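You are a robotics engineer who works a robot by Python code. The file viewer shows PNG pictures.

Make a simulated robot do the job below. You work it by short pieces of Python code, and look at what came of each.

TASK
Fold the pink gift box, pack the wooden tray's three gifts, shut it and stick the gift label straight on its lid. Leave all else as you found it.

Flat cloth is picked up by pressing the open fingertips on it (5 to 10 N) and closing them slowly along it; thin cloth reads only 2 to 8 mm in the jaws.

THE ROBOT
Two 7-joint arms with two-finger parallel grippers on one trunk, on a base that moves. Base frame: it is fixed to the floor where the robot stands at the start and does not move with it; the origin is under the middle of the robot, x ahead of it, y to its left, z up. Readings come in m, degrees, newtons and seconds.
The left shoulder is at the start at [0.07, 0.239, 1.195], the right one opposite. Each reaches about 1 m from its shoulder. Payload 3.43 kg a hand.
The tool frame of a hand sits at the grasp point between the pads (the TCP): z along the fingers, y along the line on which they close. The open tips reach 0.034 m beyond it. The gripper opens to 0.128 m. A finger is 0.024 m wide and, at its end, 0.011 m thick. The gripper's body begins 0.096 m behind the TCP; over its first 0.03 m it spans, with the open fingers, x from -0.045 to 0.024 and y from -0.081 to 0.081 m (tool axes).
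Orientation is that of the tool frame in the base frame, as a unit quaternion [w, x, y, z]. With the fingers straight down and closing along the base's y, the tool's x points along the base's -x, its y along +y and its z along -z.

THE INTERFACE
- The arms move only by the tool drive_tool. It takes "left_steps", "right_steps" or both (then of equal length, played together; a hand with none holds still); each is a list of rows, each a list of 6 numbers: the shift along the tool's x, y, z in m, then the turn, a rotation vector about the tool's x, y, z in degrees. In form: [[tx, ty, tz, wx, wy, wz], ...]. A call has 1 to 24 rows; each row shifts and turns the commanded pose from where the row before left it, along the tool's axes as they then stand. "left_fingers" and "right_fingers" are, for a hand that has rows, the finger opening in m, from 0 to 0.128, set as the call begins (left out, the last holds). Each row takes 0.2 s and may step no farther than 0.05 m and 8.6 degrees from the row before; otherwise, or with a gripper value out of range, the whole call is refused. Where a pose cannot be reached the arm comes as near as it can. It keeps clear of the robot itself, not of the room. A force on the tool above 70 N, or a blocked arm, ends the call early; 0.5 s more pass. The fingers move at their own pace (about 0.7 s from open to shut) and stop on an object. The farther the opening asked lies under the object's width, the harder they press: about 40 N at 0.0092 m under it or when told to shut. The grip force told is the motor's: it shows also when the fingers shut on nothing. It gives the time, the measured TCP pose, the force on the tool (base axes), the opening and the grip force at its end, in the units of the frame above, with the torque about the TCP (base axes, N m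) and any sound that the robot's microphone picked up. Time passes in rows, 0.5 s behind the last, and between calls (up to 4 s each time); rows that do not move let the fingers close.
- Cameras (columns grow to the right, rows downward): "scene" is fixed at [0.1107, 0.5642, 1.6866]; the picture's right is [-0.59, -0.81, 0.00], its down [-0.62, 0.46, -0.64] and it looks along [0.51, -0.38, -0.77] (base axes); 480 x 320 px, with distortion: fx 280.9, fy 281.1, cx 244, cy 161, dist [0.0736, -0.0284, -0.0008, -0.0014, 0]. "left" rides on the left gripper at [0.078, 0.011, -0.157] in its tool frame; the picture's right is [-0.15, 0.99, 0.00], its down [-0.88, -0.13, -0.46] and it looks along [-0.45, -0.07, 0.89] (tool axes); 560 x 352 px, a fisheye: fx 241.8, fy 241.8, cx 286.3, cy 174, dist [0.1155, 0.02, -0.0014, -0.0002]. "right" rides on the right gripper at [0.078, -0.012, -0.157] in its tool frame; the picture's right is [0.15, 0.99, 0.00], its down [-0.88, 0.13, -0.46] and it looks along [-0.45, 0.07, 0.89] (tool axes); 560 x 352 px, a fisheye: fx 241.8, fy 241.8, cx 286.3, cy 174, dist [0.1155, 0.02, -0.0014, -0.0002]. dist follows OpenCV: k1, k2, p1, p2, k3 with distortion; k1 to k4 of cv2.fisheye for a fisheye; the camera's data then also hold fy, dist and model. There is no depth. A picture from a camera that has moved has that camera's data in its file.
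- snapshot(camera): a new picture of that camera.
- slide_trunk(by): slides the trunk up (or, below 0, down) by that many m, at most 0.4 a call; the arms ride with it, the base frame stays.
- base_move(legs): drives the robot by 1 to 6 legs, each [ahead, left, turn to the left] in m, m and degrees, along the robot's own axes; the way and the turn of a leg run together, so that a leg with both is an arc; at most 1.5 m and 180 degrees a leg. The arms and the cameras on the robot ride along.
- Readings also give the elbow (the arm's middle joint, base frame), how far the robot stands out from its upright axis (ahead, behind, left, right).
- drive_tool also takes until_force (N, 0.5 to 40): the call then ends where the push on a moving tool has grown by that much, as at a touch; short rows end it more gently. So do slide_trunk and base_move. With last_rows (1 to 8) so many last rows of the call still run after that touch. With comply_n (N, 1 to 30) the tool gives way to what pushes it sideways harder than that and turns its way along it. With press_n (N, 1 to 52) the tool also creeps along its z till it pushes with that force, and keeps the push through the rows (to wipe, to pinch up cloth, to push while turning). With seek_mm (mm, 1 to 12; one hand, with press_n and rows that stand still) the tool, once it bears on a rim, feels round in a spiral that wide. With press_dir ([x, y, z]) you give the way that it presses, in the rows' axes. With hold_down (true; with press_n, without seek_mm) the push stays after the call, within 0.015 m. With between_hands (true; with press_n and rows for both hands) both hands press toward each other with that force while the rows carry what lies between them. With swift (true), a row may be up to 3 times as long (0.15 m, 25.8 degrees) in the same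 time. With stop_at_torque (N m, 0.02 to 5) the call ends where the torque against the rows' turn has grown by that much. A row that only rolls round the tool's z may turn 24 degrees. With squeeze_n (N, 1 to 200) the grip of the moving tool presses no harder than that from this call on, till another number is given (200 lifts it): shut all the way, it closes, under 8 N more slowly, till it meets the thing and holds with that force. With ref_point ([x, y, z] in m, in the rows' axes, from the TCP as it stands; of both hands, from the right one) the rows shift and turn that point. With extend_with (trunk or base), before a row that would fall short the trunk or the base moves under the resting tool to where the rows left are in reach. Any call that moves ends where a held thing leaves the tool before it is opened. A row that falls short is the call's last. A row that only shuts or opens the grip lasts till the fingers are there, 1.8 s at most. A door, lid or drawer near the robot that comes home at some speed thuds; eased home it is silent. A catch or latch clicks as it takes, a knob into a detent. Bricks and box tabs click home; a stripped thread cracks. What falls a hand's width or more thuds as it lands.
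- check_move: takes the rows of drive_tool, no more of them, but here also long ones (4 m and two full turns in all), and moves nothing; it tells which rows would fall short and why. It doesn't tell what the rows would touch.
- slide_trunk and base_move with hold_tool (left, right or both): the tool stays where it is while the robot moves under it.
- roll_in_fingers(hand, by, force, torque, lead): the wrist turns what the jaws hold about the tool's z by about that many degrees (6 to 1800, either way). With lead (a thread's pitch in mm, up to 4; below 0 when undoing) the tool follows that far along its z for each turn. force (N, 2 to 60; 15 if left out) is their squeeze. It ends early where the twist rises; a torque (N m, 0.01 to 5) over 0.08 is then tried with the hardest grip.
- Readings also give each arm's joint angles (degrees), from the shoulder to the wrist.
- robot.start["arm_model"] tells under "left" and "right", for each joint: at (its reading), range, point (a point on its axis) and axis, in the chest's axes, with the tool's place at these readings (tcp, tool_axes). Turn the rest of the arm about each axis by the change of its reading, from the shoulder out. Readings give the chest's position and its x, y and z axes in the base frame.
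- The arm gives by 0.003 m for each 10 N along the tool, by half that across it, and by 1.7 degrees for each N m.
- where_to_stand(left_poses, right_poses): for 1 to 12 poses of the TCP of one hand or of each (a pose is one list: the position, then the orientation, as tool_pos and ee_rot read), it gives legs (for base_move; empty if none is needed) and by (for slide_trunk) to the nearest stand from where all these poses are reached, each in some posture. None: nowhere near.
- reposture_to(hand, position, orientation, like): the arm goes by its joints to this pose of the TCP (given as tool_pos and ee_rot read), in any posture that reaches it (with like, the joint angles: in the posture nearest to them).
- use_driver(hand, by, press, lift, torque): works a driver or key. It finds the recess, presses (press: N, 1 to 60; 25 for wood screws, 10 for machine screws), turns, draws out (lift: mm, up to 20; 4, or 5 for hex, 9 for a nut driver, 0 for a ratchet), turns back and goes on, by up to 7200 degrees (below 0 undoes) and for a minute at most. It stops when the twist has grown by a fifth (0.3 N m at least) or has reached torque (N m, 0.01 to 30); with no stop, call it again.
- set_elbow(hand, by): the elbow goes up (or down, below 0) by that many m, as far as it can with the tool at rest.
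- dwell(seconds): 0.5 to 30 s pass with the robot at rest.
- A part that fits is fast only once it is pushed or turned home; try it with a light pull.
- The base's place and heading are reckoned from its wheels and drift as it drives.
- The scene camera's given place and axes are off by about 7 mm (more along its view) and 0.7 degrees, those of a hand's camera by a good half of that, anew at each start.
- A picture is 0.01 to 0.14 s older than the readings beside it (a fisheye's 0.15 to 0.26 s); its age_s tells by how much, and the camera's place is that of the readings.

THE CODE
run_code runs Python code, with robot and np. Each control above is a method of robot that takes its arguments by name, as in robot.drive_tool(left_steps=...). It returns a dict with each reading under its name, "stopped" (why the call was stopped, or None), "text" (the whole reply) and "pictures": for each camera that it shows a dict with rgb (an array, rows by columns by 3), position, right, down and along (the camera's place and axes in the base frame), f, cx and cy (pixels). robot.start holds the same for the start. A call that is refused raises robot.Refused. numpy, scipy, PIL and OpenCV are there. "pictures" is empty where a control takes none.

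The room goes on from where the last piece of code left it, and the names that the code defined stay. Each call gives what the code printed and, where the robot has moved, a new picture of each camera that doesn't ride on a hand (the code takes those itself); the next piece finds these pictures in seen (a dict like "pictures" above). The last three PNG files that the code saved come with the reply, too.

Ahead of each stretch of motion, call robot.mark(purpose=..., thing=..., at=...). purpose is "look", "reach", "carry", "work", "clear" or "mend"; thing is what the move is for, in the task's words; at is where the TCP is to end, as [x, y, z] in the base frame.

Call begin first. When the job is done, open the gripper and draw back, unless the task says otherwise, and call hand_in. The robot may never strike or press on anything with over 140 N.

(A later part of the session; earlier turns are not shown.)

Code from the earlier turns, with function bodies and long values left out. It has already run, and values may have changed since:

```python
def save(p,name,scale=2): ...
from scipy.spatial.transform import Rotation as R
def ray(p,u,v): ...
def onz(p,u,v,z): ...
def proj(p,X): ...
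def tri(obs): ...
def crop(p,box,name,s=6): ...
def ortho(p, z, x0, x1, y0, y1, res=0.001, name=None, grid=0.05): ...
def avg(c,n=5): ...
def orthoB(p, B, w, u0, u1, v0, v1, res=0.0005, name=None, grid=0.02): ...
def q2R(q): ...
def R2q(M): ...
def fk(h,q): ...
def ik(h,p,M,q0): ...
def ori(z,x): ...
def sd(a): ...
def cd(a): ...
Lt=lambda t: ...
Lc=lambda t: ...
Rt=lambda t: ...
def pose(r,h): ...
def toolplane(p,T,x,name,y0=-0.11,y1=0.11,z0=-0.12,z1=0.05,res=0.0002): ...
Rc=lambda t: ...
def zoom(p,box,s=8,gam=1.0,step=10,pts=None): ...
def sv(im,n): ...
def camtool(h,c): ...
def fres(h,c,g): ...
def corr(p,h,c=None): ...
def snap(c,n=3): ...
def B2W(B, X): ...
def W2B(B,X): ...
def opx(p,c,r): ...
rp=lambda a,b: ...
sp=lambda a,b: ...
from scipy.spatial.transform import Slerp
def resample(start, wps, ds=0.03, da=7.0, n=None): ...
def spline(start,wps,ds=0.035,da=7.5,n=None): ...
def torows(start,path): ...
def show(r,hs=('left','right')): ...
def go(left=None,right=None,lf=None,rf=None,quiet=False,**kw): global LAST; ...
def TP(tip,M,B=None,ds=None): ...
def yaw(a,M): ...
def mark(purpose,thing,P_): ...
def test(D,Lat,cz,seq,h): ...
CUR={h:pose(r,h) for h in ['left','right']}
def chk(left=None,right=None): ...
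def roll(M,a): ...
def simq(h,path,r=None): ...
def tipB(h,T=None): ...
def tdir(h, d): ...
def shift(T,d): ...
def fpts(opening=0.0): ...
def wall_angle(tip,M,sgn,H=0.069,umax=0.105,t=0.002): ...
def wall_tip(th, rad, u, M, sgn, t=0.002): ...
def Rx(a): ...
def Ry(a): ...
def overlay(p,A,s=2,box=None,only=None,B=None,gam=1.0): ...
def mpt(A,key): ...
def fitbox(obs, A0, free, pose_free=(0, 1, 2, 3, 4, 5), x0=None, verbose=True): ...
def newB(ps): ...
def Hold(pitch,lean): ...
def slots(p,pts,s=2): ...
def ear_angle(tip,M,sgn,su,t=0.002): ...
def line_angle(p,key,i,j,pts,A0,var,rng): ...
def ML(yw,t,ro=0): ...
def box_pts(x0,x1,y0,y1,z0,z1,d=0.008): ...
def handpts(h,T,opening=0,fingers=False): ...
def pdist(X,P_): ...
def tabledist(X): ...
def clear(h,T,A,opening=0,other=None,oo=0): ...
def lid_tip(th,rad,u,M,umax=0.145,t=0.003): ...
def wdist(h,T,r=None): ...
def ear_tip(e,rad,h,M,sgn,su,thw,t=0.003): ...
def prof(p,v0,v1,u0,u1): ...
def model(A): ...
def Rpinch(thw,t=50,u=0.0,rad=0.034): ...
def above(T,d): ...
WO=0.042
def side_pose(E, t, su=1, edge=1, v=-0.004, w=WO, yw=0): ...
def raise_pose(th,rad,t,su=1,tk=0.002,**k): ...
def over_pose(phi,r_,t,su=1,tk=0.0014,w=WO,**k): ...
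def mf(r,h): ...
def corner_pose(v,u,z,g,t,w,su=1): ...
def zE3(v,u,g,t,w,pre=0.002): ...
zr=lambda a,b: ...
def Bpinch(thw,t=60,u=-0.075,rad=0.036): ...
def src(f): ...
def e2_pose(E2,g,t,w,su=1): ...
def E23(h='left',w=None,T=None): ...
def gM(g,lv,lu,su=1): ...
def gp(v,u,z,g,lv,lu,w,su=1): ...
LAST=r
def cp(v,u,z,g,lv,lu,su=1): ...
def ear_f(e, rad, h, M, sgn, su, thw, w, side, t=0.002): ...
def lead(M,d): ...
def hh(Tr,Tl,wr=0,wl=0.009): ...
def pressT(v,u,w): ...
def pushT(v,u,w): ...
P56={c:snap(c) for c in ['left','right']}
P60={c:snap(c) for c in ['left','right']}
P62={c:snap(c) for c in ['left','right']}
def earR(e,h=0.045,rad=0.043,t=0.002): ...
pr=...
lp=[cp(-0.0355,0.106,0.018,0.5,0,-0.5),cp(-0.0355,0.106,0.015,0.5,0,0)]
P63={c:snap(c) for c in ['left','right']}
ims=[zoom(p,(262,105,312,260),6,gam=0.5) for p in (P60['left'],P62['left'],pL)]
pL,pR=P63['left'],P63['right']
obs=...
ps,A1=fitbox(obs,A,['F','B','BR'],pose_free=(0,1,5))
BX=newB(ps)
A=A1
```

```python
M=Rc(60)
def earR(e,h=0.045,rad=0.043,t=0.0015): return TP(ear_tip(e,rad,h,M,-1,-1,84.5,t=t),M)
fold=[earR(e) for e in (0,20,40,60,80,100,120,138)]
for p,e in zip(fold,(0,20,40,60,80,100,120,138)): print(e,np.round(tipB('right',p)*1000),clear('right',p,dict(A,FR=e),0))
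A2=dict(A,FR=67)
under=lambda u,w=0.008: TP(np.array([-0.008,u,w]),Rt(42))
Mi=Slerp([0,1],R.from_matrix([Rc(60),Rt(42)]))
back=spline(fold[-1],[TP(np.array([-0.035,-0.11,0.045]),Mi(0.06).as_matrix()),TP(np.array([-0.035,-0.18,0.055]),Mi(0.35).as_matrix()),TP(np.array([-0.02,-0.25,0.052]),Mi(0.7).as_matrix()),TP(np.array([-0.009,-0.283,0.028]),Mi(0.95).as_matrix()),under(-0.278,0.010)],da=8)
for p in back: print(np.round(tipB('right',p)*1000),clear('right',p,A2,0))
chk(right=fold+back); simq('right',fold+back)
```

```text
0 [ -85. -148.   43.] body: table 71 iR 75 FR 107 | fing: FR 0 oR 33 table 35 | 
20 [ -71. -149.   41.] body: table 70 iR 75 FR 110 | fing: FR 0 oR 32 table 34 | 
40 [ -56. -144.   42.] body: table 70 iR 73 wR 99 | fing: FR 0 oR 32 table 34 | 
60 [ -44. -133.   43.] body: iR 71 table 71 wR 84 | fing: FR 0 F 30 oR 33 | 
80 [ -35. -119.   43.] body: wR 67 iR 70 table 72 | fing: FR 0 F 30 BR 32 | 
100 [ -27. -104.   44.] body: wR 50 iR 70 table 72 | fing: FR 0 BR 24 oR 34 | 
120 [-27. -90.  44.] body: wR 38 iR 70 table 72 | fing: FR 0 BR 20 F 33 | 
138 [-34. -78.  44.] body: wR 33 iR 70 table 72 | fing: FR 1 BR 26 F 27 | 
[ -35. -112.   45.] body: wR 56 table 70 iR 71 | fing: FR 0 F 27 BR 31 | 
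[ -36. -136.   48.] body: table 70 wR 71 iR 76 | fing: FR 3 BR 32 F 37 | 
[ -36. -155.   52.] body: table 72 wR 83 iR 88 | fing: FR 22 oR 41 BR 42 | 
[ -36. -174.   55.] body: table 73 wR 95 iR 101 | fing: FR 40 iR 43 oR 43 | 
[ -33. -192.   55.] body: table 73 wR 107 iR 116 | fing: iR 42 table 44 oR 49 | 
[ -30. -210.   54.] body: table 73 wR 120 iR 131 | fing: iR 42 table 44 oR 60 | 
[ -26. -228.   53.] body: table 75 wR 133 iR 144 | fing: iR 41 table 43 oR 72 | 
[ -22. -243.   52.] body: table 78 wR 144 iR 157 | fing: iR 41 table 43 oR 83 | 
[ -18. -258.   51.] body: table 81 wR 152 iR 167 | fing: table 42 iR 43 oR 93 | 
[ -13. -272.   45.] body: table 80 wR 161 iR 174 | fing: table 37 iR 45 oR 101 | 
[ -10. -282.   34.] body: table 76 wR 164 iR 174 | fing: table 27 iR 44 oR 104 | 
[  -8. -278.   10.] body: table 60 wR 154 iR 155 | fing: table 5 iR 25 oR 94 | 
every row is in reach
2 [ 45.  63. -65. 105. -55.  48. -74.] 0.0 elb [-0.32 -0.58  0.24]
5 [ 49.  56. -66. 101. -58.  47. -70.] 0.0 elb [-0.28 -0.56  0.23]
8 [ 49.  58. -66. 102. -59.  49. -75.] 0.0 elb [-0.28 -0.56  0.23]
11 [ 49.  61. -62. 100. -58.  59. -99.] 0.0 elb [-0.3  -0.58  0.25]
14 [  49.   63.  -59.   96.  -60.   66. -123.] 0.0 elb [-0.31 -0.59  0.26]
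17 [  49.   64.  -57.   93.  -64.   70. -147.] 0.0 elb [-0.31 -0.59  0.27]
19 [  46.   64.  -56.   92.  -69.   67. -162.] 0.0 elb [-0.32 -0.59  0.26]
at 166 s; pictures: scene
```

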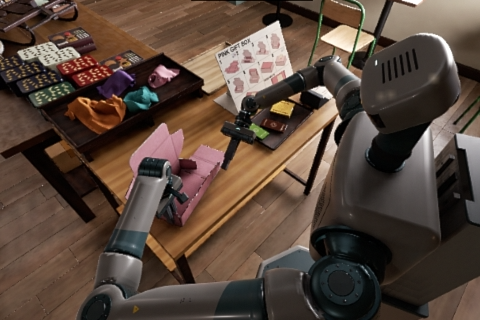

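```python
def Lear(t=68,a=8): return Lc(t)@R.from_euler('x',a,degrees=True).as_matrix()
print(Lear().round(2))
if Lear()[0,2]<0:
    def Lear(t=68,a=8): return Lc(t)@R.from_euler('x',-a,degrees=True).as_matrix()
print(Lear().round(2))
WL=0.079
def earsT(u,w,v=0.0): return TP(np.array([v,u,w])+0.011*Lear()[:,0],Lear())
def rp(th,r_,t,v,w=0): return raise_pose(th,r_,t,su=-1,v=v,w=w,tk=0.0015)
rais=[rp(th,r_,t,v) for th,r_,t,v in [(15,0.139,43,-0.008),(24,0.138,45,-0.01),(34,0.136,47,-0.013),(44,0.133,50,-0.017),(54,0.129,52,-0.021),(63,0.124,54,-0.025),(72,0.119,56,-0.029)]]
rollp=[rp(84,0.114,57,-0.032,WO),rp(90,0.112,58,-0.033,WO)]+[over_pose(ph,r_,t,su=-1,v=-0.034)[0] for ph,r_,t in [(15,0.036,58),(30,0.036,56),(45,0.035,52),(60,0.034,46),(75,0.034,38),(90,0.034,29),(105,0.036,20),(120,0.039,11),(135,0.046,4)]]
for ph,r_,t in [(15,0.036,58),(30,0.036,56),(45,0.035,52),(60,0.034,46),(75,0.034,38),(90,0.034,29),(105,0.036,20),(120,0.039,11),(135,0.046,4)]: print(ph,np.round(np.r_[over_pose(ph,r_,t,su=-1)[1:]]*1000,1))
simq('right',fold+back+[under(-0.2524)]+rais+rollp+[TP(np.array([-0.034,-0.1035,0.022]),Rt(0))])
Ml=Slerp([0,1],R.from_matrix([Lt(3),Lear()]))
T0=TP(np.array([-0.036,0.107,0.022]),Lt(3))
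lt=spline(T0,[TP(np.array([-0.036,0.109,0.082]),Lt(3)),TP(np.array([-0.042,0.07,0.108]),Ml(0.25).as_matrix()),TP(np.array([-0.03,-0.01,0.112]),Ml(0.6).as_matrix()),TP(np.array([-0.008,-0.09,0.108]),Ml(0.9).as_matrix()),earsT(-0.127,0.088)],da=8)
A3=dict(A,FR=67)
for p in lt: print(np.round(tipB('left',p)*1000),clear('left',p,A3,0.04,under(-0.2524),0))
simq('left',lt+[earsT(-0.127,0.064),earsT(-0.10,0.064)])
```

```text
[[ 0.   -0.99  0.14]
 [-0.37 -0.13 -0.92]
 [ 0.93 -0.05 -0.37]]
[[ 0.   -0.99  0.14]
 [-0.37 -0.13 -0.92]
 [ 0.93 -0.05 -0.37]]
15 [101.2 112.2 123.5  76.5]
30 [ 89.1 108.3 112.6  73.5]
45 [ 80.6 101.5 106.4  68.4]
60 [ 74.8  93.5 103.9  63.3]
75 [ 70.3  85.  103.4  59.1]
90 [ 68.1  75.6 104.8  55.2]
105 [ 66.3  65.5 105.8  51.2]
120 [ 66.5  54.5 107.7  46.4]
135 [ 67.   40.4 108.9  37.5]
2 [ 45.  63. -65. 105. -55.  48. -74.] 0.0 elb [-0.32 -0.58  0.24]
5 [ 49.  56. -66. 101. -58.  47. -70.] 0.0 elb [-0.28 -0.56  0.23]
8 [ 49.  58. -66. 102. -59.  49. -75.] 0.0 elb [-0.28 -0.56  0.23]
11 [ 49.  61. -62. 100. -58.  59. -99.] 0.0 elb [-0.3  -0.58  0.25]
14 [  49.   63.  -59.   96.  -60.   66. -123.] 0.0 elb [-0.31 -0.59  0.26]
17 [  49.   64.  -57.   93.  -64.   70. -147.] 0.0 elb [-0.31 -0.59  0.27]
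20 [  47.   62.  -57.   94.  -71.   65. -159.] 0.0 elb [-0.31 -0.58  0.25]
23 [  48.   63.  -55.   99.  -66.   66. -156.] 0.0 elb [-0.31 -0.59  0.26]
26 [  48.   61.  -53.  104.  -63.   61. -152.] 0.0 elb [-0.3  -0.58  0.25]
29 [  45.   58.  -54.  106.  -64.   55. -151.] 0.0 elb [-0.3  -0.57  0.23]
32 [  50.   55.  -58.  109.  -74.   56. -139.] 0.0 elb [-0.27 -0.55  0.23]
35 [  63.   47.  -68.  113.  -93.   72. -117.] 0.0 elb [-0.21 -0.51  0.26]
38 [  72.   35.  -79.  110. -103.   92. -103.] 0.0 elb [-0.14 -0.43  0.28]
39 [  71.   35.  -81.  109. -105.   94. -103.] 0.0 elb [-0.14 -0.42  0.28]
[-36. 109.  63.] body: wL 45 tuck 56 lid 57 | fing: iL 10 FL 14 oL 17 | hands 325
[-36. 108.  85.] body: tuck 52 wL 55 lid 56 | fing: iL 20 FL 23 oL 24 | hands 329
[-39. 101.  95.] body: tuck 39 lid 50 wL 54 | fing: oL 26 FL 30 iL 30 | hands 325
[-40.  88. 103.] body: tuck 28 lid 46 wL 51 | fing: oL 28 iL 29 FL 30 | hands 316
[-42.  74. 107.] body: tuck 18 lid 41 wL 47 | fing: oL 28 iL 28 FL 29 | hands 305
[-42.  61. 109.] body: tuck 9 lid 34 wL 39 | fing: iL 28 oL 31 FL 31 | hands 294
[-41.  46. 110.] body: tuck 1 lid 25 wL 32 | fing: iL 36 F 37 FL 40 | hands 282
[-38.  30. 110.] body: tuck 0 lid 16 wL 24 | fing: F 37 tuck 48 iL 49 | hands 270
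[-35.  13. 111.] body: tuck 0 lid 6 wL 18 | fing: F 38 tuck 43 lid 46 | hands 257
[-31.  -5. 112.] body: tuck 0 lid 1 wL 12 | fing: F 38 tuck 40 lid 41 | hands 245
[-27. -22. 112.] body: tuck 0 lid 1 wL 6 | fing: lid 39 tuck 39 F 39 | hands 233
[-22. -39. 112.] body: lid 0 tuck 0 wL 1 | fing: lid 38 tuck 40 F 40 | hands 221
[-17. -57. 111.] body: lid 0 wL 0 tuck 1 | fing: lid 39 F 42 tuck 44 | hands 208
[-11. -77. 109.] body: lid 0 wL 1 tuck 7 | fing: lid 40 F 45 tuck 46 | hands 191
[  -6. -101.  106.] body: lid 4 tuck 11 wL 15 | fing: FR 33 lid 38 wR 40 | hands 167
[  -0. -131.   98.] body: lid 11 tuck 21 F 34 | fing: FR 21 BR 25 wR 36 | hands 133
2 [ 75.  26. -74. 102.  85. -95.  77.] 0.0 elb [-0.17  0.44  0.3 ]
5 [ 71.  27. -68.  98.  93. -89.  90.] 0.0 elb [-0.18  0.44  0.28]
8 [ 65.  26. -63.  96.  97. -79. 103.] 0.0 elb [-0.19  0.43  0.24]
11 [ 58.  25. -59.  96.  96. -67. 117.] 0.0 elb [-0.21  0.43  0.19]
14 [ 50.  21. -58.  98.  89. -51. 135.] 0.0 elb [-0.23  0.4   0.14]
17 [ 44.  21. -57.  97.  86. -45. 137.] 0.0 elb [-0.25  0.4   0.11]
at 166 s; pictures: none, as the robot has not moved
```

```python
T_L=pose(LAST,'left'); tipL=tipB('left',T_L); ML0=R.from_euler('z',-BX[1]).as_matrix()@T_L[1]
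piv=np.array([0,0.110,-0.0025])
def tiltL(rho,press=0.002): return TP(piv+Rx(-rho)@(tipL-piv)-[0,0,press],Rx(-rho)@ML0)
mark('work','pink gift box: front right ear',fold[-1])
r=go(right=fold); show(r,['left'])
P64={c:snap(c,1) for c in ['right']}
mark('reach','pink gift box: right side flap',back[-1])
lp=[CUR['left']]*5+[tiltL(a) for a in (0.8,1.8,3,4.2,5.3,6.2)]
r=go(left=lp,right=back)
A['FR']=67
P65={c:snap(c) for c in ['left','right','scene']}
sv(overlay(P64['right'],dict(A,FR=138),2),'a.png')
sv(zoom(P65['right'],(0,0,560,352),2,step=40),'b.png')
sv(zoom(P65['left'],(0,80,340,270),4,step=20),'c.png')
```

```text
t 168.4 stopped: None
right tip(v,u,w) [-34.  -77.7  42.7] z [ 0.    0.86 -0.5 ] F [ 1.  -1.5  0.2] M [-0.03 -0.01 -0.01] w 0.0002 28.0 q [ 50.  56. -69. 105. -62.  44. -65.] err [-0.4  0.7 -0.8] 0.2
  | right joints allow a turn about the tool's z of: [310.0, -110.0]
t 168.4 stopped: None
left tip(v,u,w) [-34.8 105.7  19.4] z [-0.  0. -1.] F [ 1.5  0.6 13.1] M [ 0.02 -0.03  0.12] w 0.0085 40.2 q [ 72.  24. -82. 103.  74. -95.  73.] err [1.3 0.4 4.4] 0.4
  | right joints allow a turn about the tool's z of: [310.0, -110.0]
t 172.1 stopped: None
left tip(v,u,w) [-35.2 108.9  19. ] z [-0.   -0.1  -0.99] F [ 0.6 -0.7  6.1] M [ 0.02  0.04 -0.01] w 0.0085 39.9 q [ 70.  27. -79. 104.  75. -90.  71.] err [1.3 0.1 0.7] 0.3
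right tip(v,u,w) [  -8.2 -276.5   10.5] z [ 0.    0.67 -0.74] F [0.4 0.8 0.3] M [ 0.03 -0.04 -0.01] w 0.0002 28.1 q [  46.   65.  -57.   94.  -68.   66. -162.] err [-0.4  1.5  0.5] 0.2
  | left joints allow a turn about the tool's z of: [240.0, -110.0]
  | right joints allow a turn about the tool's z of: [340.0, -10.0]
at 172 s; pictures: scene, a.png, b.png, c.png
```

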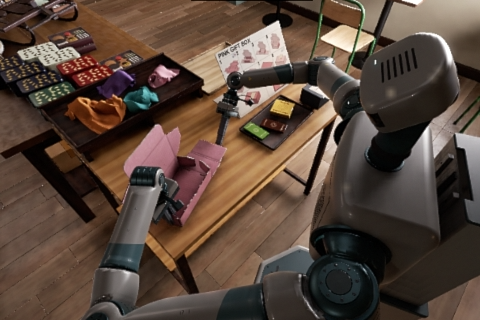

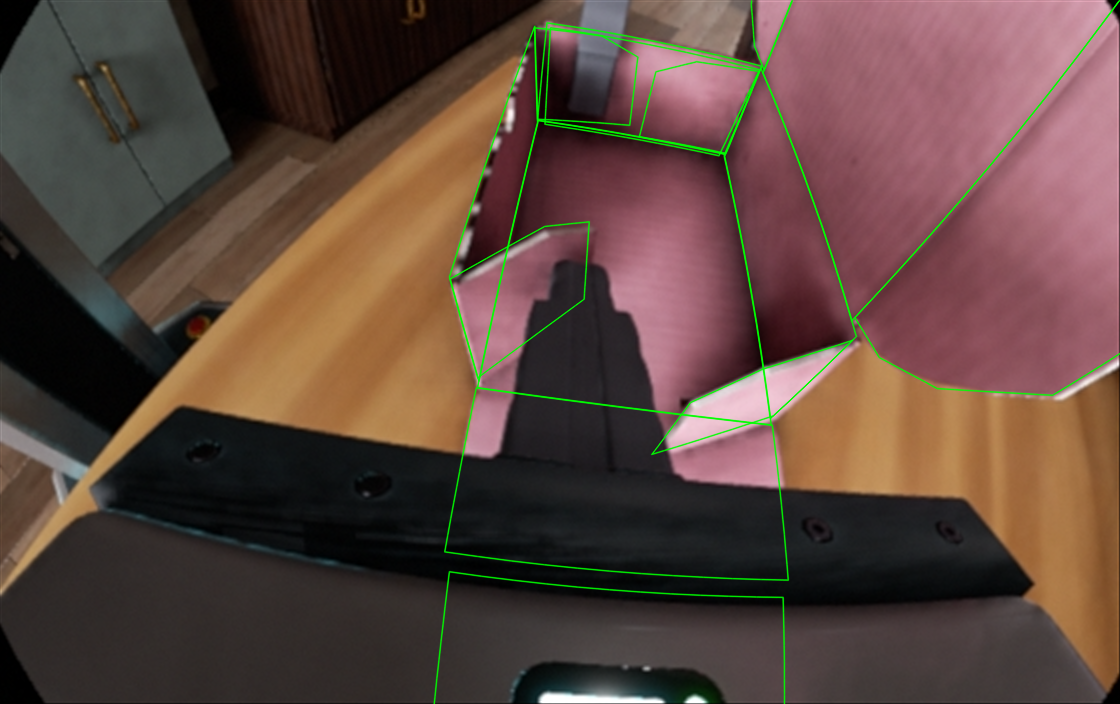

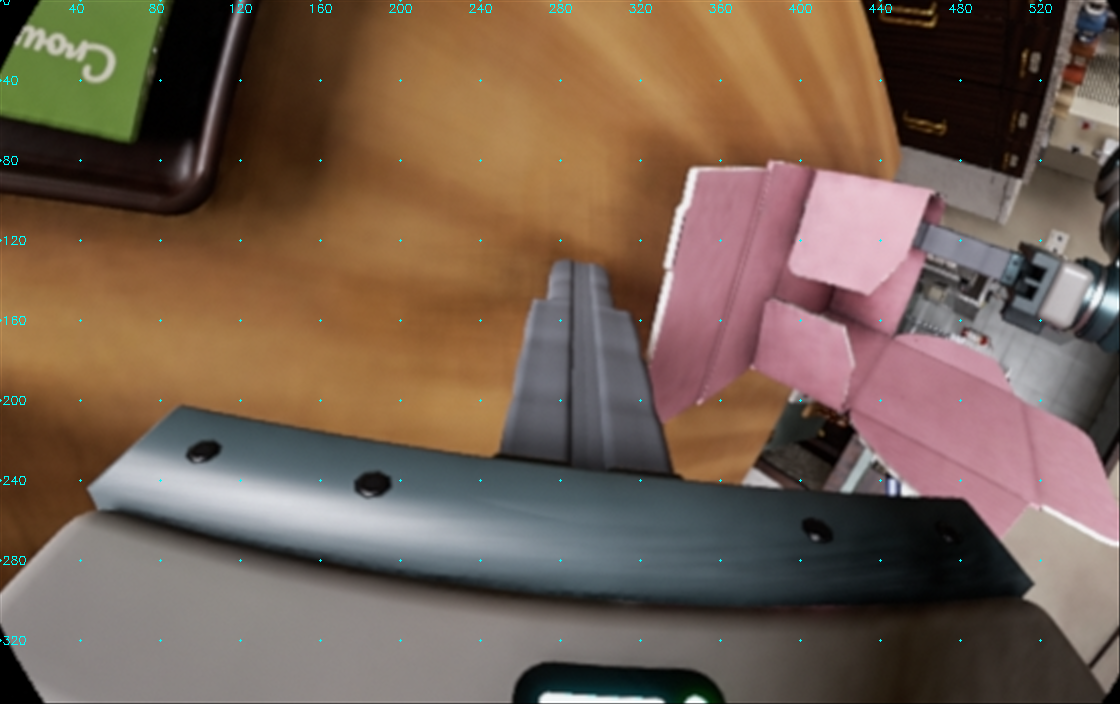

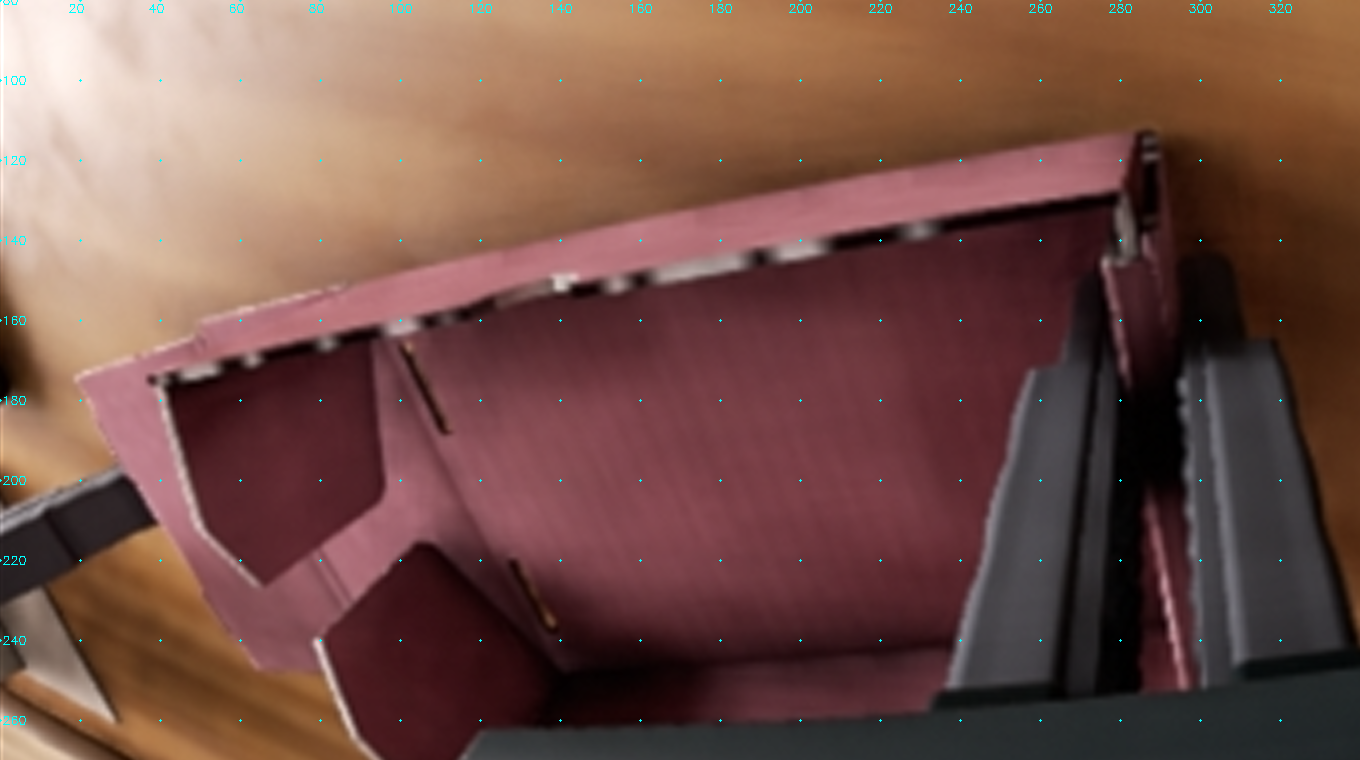

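```python
pL,pR=P65['left'],P65['right']
sv(zoom(pR,(310,70,450,220),8,gam=0.9),'a.png')
obs=[(pR,('iR',3),346,84.5),(pL,('iR',3),19,174.5),(pL,('iR',2),64,247),(pR,('oR',3),384.5,80.5),(pL,('oR',3),50,160.5),
 (pL,(-.0505,-.1005,0),101,165.5),(pL,(-.0225,-.1005,0),111.7,188),(pL,(.0225,-.1005,0),128,220),(pL,(.0505,-.1005,0),138.3,237),(pL,(-.069,.107,-.0012),287,112.5),
 (pL,('FR',2),65.5,225.5),(pL,('BR',2),79,240.5),(pR,('FR',2),433,146),(pR,('BR',2),422,163),(pR,('FR',4),465,94.5),(pR,('B',3),424,205),(pL,('F',3),37.5,174.5)]
ps,A1=fitbox(obs,A,['F','B','BR','FR','oR'],x0=[0,0,11,-6,0,0])
Rm=R.from_euler('xyz',ps[3:],degrees=True).as_matrix()
print((model(A1)['iR']@Rm.T+ps[:3]/1000).round(4))
print(W2B(BX,tri([(pR,346,84.5),(pL,19,174.5)])[0]))
```

```text
pose [-1.5  1.5 12.  -4.3 -0.2  0.6] {'F': 84.9, 'B': 89.6, 'BR': 68.2, 'FR': 69.7, 'oR': 1.4} res [ 0.7 -1.8  0.8 -0.4  1.3  1.1  0.6 -0.3  0.7  0.5 -0.1  0.1 -0.2 -0.1
  0.2  0.3 -0.1  1.3 -0.6 -0.6 -0.3  0.8 -0.9 -0.3  0.1  0.4 -0.  -0.4
 -1.3  0.7 -2.7  0.4  0.2 -0.6]
[[-0.0657 -0.1831  0.0261]
 [ 0.0663 -0.1817  0.0266]
 [ 0.0639 -0.2499  0.0334]
 [-0.0621 -0.2512  0.0329]]
[-0.06136843 -0.25265313  0.0335416 ]
at 172 s; pictures: a.png
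```

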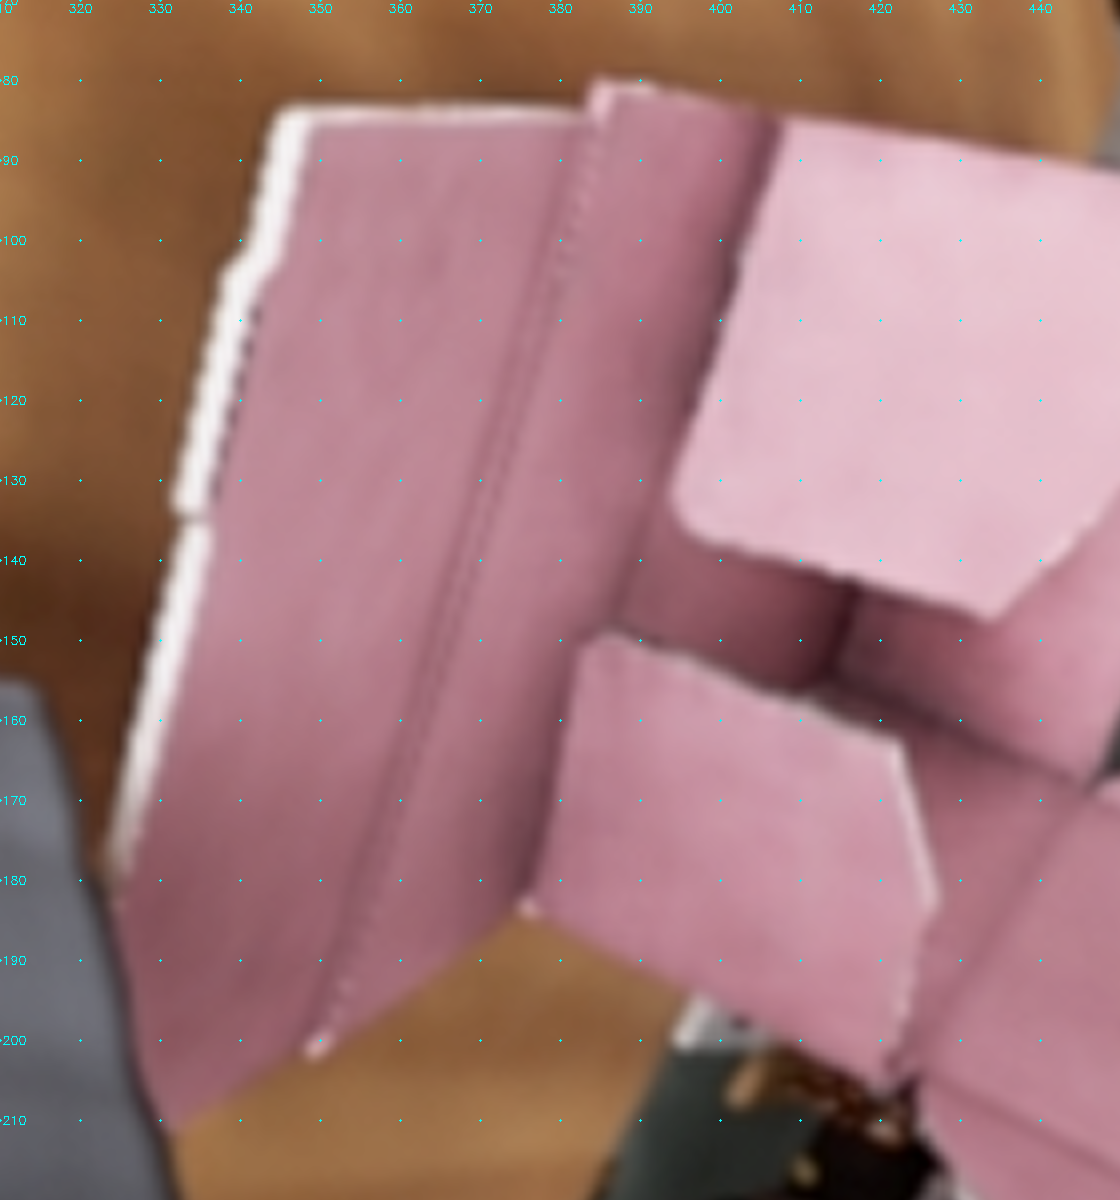

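```python
A.update(F=85,B=89.6,BR=68,FR=68)
rp_=[under(-0.265,0.007),under(-0.2540,0.0058)]
lp=[CUR['left']]*2+[tiltL(4.8),tiltL(3.4)]
mark('reach','pink gift box: right side flap',rp_[-1])
r=go(left=lp,right=rp_)
P66={c:snap(c) for c in ['left','right']}
sv(zoom(P66['right'],(250,70,450,220),6,gam=0.9),'a.png')
WL=0.066
def Lear(t=68,a=11,ro=1.8): return Ry(ro)@Lc(t)@R.from_euler('x',a,degrees=True).as_matrix()
print(Lear().round(3))
Ml=Slerp([0,1],R.from_matrix([Rx(-3.4)@ML0,Lear()]))
lt=spline(CUR['left'],[TP(np.array([-0.037,0.111,0.084]),Ml(0).as_matrix()),TP(np.array([-0.052,0.075,0.112]),Ml(0.25).as_matrix()),TP(np.array([-0.055,-0.005,0.118]),Ml(0.58).as_matrix()),TP(np.array([-0.028,-0.09,0.118]),Ml(0.87).as_matrix()),earsT(-0.1365,0.090,-0.0035)],da=8)
for p in lt: print(np.round(tipB('left',p)*1000),clear('left',p,A,WL,CUR['right'],0))
print(clear('left',earsT(-0.1365,0.056,-0.0035),A,WL),clear('left',earsT(-0.1045,0.056,-0.0035),dict(A,FR=112,BR=112,oR=72),WL,rp(72,0.119,56,-0.029),0))
chk(left=lt+[earsT(-0.1365,0.056,-0.0035)])
```

```text
t 173.4 stopped: None
left tip(v,u,w) [-35.5 108.1  19.7] z [-0.   -0.06 -1.  ] F [ 2.1 -0.3  6.3] M [-0.03  0.01  0.07] w 0.0085 40.0 q [ 71.  26. -80. 104.  75. -92.  72.] err [1.1 0.6 1.5] 0.3
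right tip(v,u,w) [  -7.8 -253.     5.1] z [ 0.    0.67 -0.75] F [-0.5 -0.4 -0.5] M [-0.03 -0.02  0.  ] w 0.0002 27.5 q [  46.   63.  -57.   96.  -71.   64. -159.] err [ 0.1  1.1 -0.6] 0.3
  | left joints allow a turn about the tool's z of: [240.0, -110.0]
  | right joints allow a turn about the tool's z of: [340.0, -10.0]
[[ 0.029 -0.983  0.179]
 [-0.375 -0.177 -0.91 ]
 [ 0.927 -0.041 -0.374]]
[-37. 110.  59.] body: wL 48 lid 61 tuck 61 | fing: iL 21 F 25 FL 25 | hands 315
[-37. 111.  84.] body: wL 59 tuck 62 lid 63 | fing: iL 27 F 31 FL 31 | hands 321
[-40. 106.  95.] body: tuck 50 lid 58 wL 61 | fing: oL 37 iL 39 F 41 | hands 320
[-44.  96. 104.] body: tuck 41 lid 56 wL 61 | fing: oL 35 FL 39 iL 39 | hands 314
[-49.  84. 110.] body: tuck 34 lid 54 wL 60 | fing: oL 32 iL 35 FL 36 | hands 307
[-53.  72. 112.] body: tuck 29 lid 49 wL 56 | fing: oL 29 iL 31 FL 32 | hands 299
[-55.  58. 113.] body: tuck 24 lid 43 wL 50 | fing: iL 27 oL 28 F 29 | hands 289
[-57.  42. 115.] body: tuck 21 lid 37 wL 45 | fing: F 28 iL 33 FL 37 | hands 278
[-57.  25. 116.] body: tuck 19 lid 30 wL 40 | fing: F 28 iL 49 FL 52 | hands 266
[-56.   7. 117.] body: tuck 18 lid 24 wL 35 | fing: F 29 tuck 61 lid 64 | hands 255
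[-54. -10. 118.] body: tuck 19 lid 22 wL 30 | fing: F 31 tuck 60 lid 61 | hands 244
[-50. -28. 119.] body: tuck 20 lid 21 wL 25 | fing: F 32 tuck 58 lid 59 | hands 233
[-45. -47. 120.] body: lid 21 tuck 22 wL 23 | fing: F 32 lid 57 tuck 57 | hands 221
[-37. -67. 119.] body: lid 23 wL 25 tuck 28 | fing: F 32 lid 55 tuck 56 | hands 206
[-28. -89. 118.] body: lid 24 wL 32 tuck 32 | fing: F 33 FR 40 lid 49 | hands 190
[ -17. -113.  112.] body: lid 25 tuck 30 wL 40 | fing: FR 29 F 33 lid 41 | hands 162
[  -3. -141.  100.] body: lid 22 tuck 33 F 37 | fing: FR 28 BR 28 wR 28 | hands 128
body: F 4 lid 22 B 24 | fing: FR 0 BR 0 F 13 |  body: F 4 lid 22 B 24 | fing: BR 0 FR 0 iR 10 | hands 40
every row is in reach
at 173 s; pictures: scene, a.png
```

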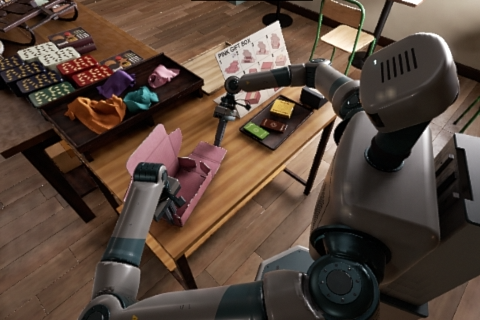

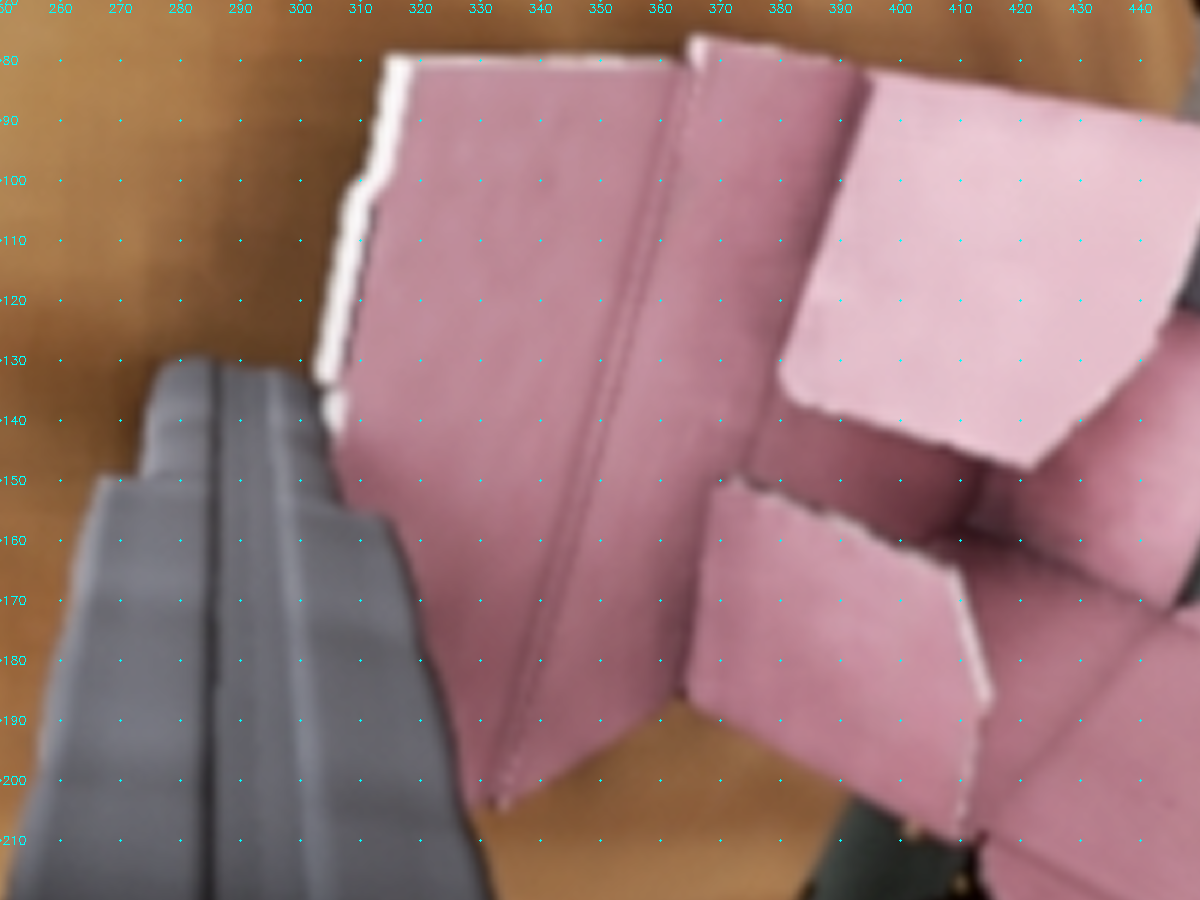

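```python
def Lear(t=64,a=11,ro=1.8): return Ry(ro)@Lc(t)@R.from_euler('x',a,degrees=True).as_matrix()
Ml=Slerp([0,1],R.from_matrix([Rx(-3.4)@ML0,Lear()]))
lt=spline(CUR['left'],[TP(np.array([-0.037,0.111,0.084]),Ml(0).as_matrix()),TP(np.array([-0.052,0.075,0.112]),Ml(0.25).as_matrix()),TP(np.array([-0.055,-0.005,0.118]),Ml(0.58).as_matrix()),TP(np.array([-0.028,-0.09,0.118]),Ml(0.87).as_matrix()),earsT(-0.1365,0.086,-0.0035)],da=8.2)
print(clear('left',earsT(-0.1365,0.0545,-0.0035),A,WL))
mark('reach','pink gift box: right ears',lt[-1])
r=go(left=[CUR['left']]+lt,lf=WL); show(r,['right'])
P67={c:snap(c) for c in ['left','right']}
sv(zoom(P67['right'],(250,40,520,240),5,gam=0.9),'a.png')
sv(zoom(P67['left'],(0,0,560,352),2,step=40),'b.png')
```

```text
body: F 10 lid 22 B 28 | fing: FR 0 BR 1 F 13 | 
t 178.4 stopped: None
left tip(v,u,w) [  -0.7 -140.3   93.4] z [ 0.18 -0.88 -0.44] F [ 0.6 -0.5  0.6] M [ 0.03 -0.03  0.02] w 0.0656 0.0 q [ 47.  17. -59. 101.  72. -48. 155.] err [ 2.5  1.1 -2.5] 0.7
  | left joints allow a turn about the tool's z of: [360.0, -30.0]
t 178.4 stopped: None
right tip(v,u,w) [  -7.8 -252.6    5.1] z [ 0.    0.67 -0.75] F [-0.2  0.1 -0.4] M [-0.02 -0.01 -0.02] w 0.0002 27.8 q [  46.   63.  -57.   96.  -71.   64. -159.] err [ 0.1  1.5 -0.6] 0.3
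  | left joints allow a turn about the tool's z of: [360.0, -30.0]
at 178 s; pictures: scene, a.png, b.png
```

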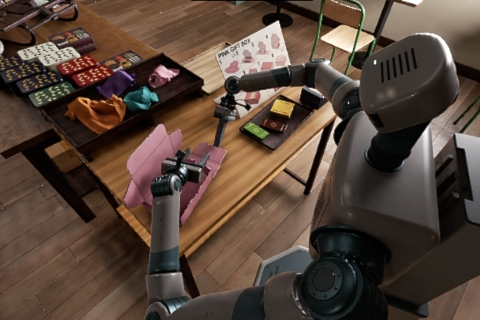

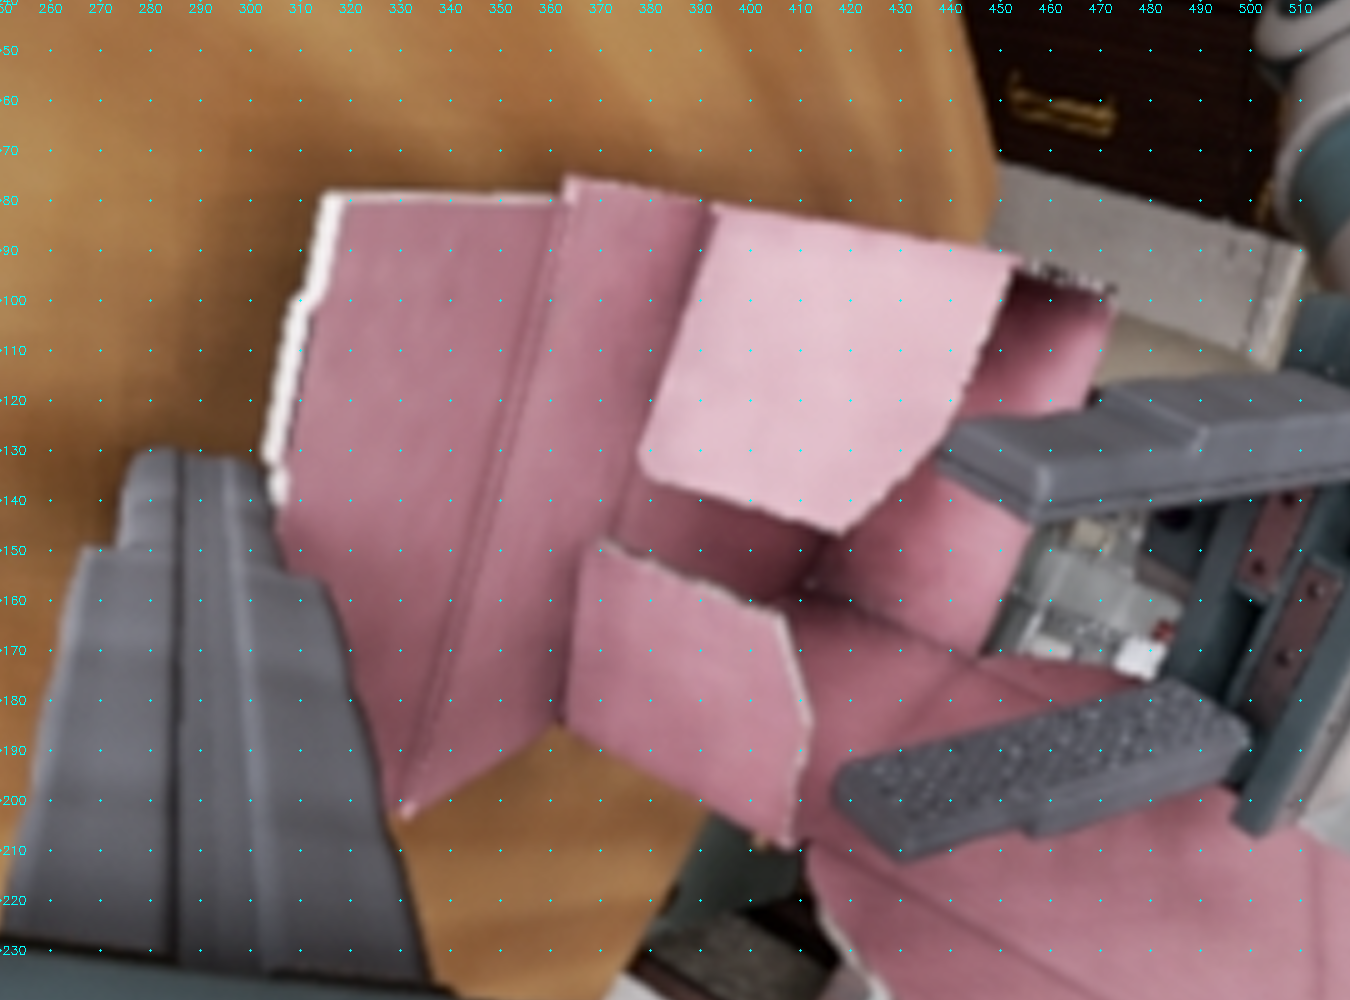

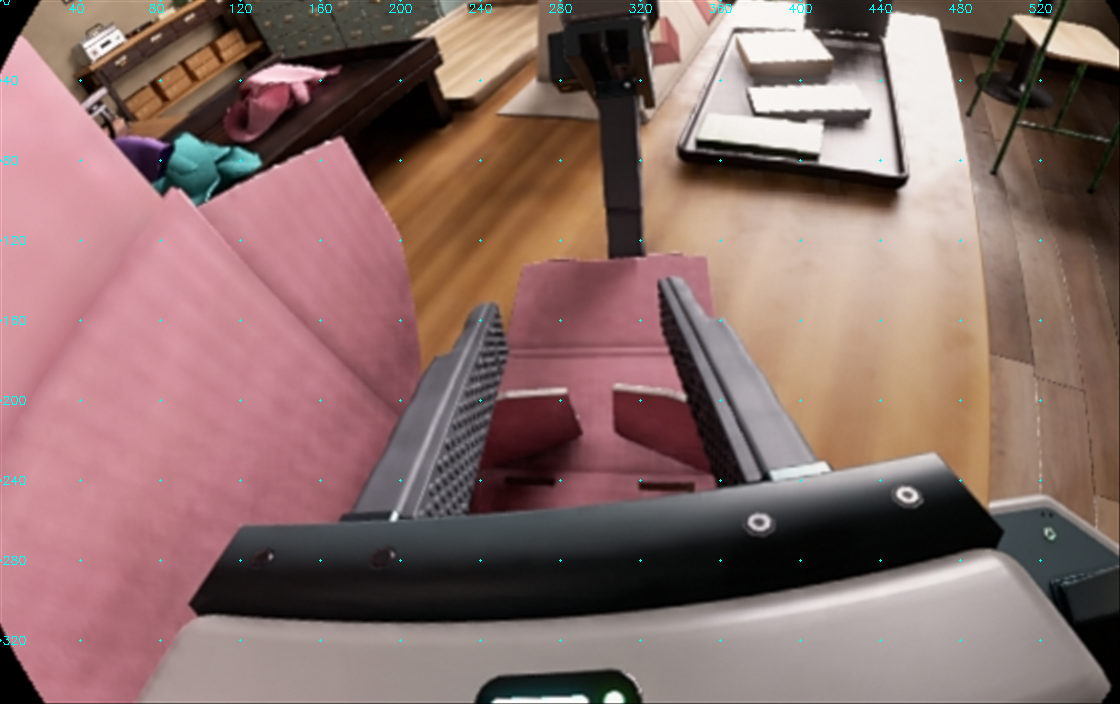

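```python
pL,pR=P67['left'],P67['right']
sv(zoom(pL,(230,115,380,255),8,gam=0.9),'a.png')
obs=[(pR,('iR',3),316.5,79.5),(pR,('oR',3),364,76),(pR,('oR',2),331,202.5),(pR,('FR',2),418,146.5),(pR,('BR',2),407,163.5),(pR,('BR',3),411.7,184),(pR,('F',3),453.5,92),(pR,('B',3),408.5,209),(pR,('F',2),472,97.5),
 (pL,('iR',3),353.5,128.5),(pL,('iR',2),261.5,132.5),(pL,('FR',2),307,192.7),(pL,('BR',2),283,194.7),
 (pL,(-.0505,-.1005,0),347,244),(pL,(-.0225,-.1005,0),319.5,243),(pL,(.0225,-.1005,0),277.5,241),(pL,(.0505,-.1005,0),252.5,240)]
ps,A1=fitbox(obs,A,['F','B','BR','FR','oR'],x0=[0,0,5,-2.5,0,0])
Rm=R.from_euler('xyz',ps[3:],degrees=True).as_matrix()
for k in ('FR','BR'): print(k,(model(A1)[k]@Rm.T+ps[:3]/1000).round(4)[3:].tolist())
print((model(A1)['iR']@Rm.T+ps[:3]/1000).round(4))
```

```text
pose [ 1.  -0.5  5.3 -2.2 -0.6  0.2] {'F': 83.9, 'B': 90.9, 'BR': 68.0, 'FR': 69.1, 'oR': 3.6} res [-1.1  0.8  0.5  2.2  0.8  2.7  1.   1.2 -1.4  0.9 -0.1  0.7 -1.   0.5
  0.2  1.5 -0.3  1.1  1.4 -0.1  1.4 -0.2  2.   0.2  3.   0.9  1.9 -0.
  1.6  0.3  0.7  0.5  0.6  0.1]
FR [[-0.0366, -0.1162, 0.0768], [-0.075, -0.1018, 0.0748]]
BR [[0.0301, -0.1168, 0.0732], [0.068, -0.1012, 0.0767]]
[[-0.0644 -0.1848  0.0152]
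 [ 0.0676 -0.1843  0.0166]
 [ 0.0648 -0.2525  0.0234]
 [-0.0612 -0.253   0.0221]]
at 178 s; pictures: a.png
```

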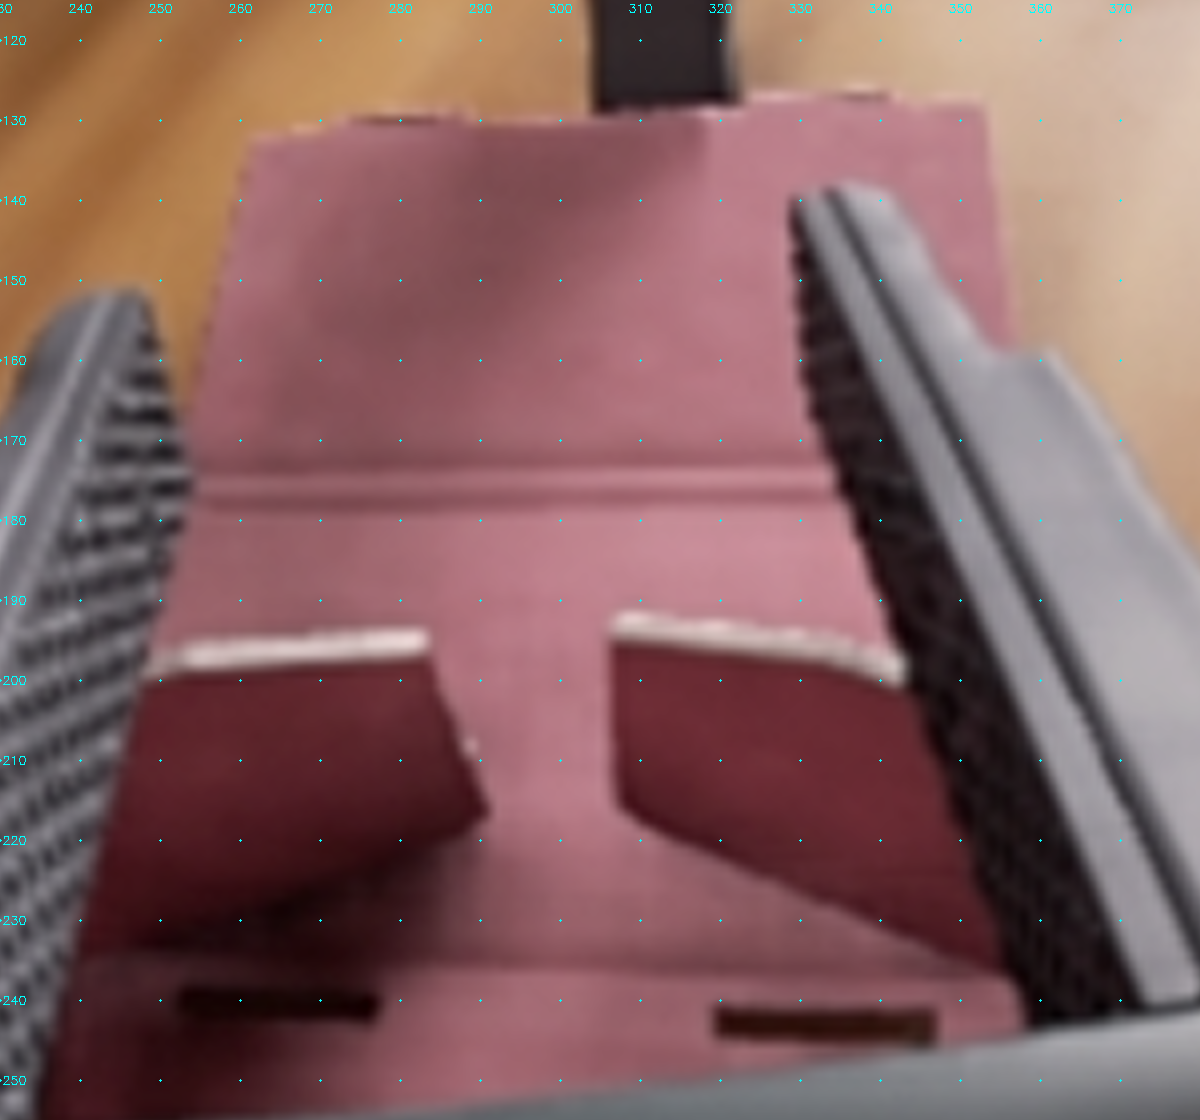

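```python
A.update(F=84,B=90.9)
pl=[earsT(u,w,-0.006) for u,w in [(-0.137,0.075),(-0.136,0.0675),(-0.129,0.0645),(-0.121,0.062),(-0.113,0.0585),(-0.105,0.0545)]]
mark('work','pink gift box: right ears',pl[-1])
r=go(left=pl+[pl[-1]]); show(r,['right'])
A.update(FR=115,BR=115,oR=9.5)
P68={c:snap(c) for c in ['left','right']}
sv(overlay(P68['right'],A,5,box=(250,40,520,240),gam=0.9),'a.png')
sv(overlay(P68['left'],A,4,box=(180,80,440,270),gam=0.8),'b.png')
```

```text
t 180.0 stopped: None
left tip(v,u,w) [  -5.1 -110.3   70.2] z [ 0.18 -0.89 -0.42] F [-3.9 -1.8 16.2] M [-0.25 -0.06 -0.11] w 0.0647 0.0 q [ 44.  21. -58. 101.  76. -46. 148.] err [ 0.6 -0.2  5.2] 1.2
  | left joints allow a turn about the tool's z of: [330.0, -40.0]
t 180.0 stopped: None
right tip(v,u,w) [  -8.3 -253.8    5.7] z [ 0.    0.67 -0.74] F [-0.8 -0.6 -1.4] M [0.   0.01 0.02] w 0.0002 28.0 q [  46.   63.  -57.   95.  -71.   64. -159.] err [-0.3  0.2 -0.1] 0.2
  | left joints allow a turn about the tool's z of: [330.0, -40.0]
at 180 s; pictures: scene, a.png, b.png
```

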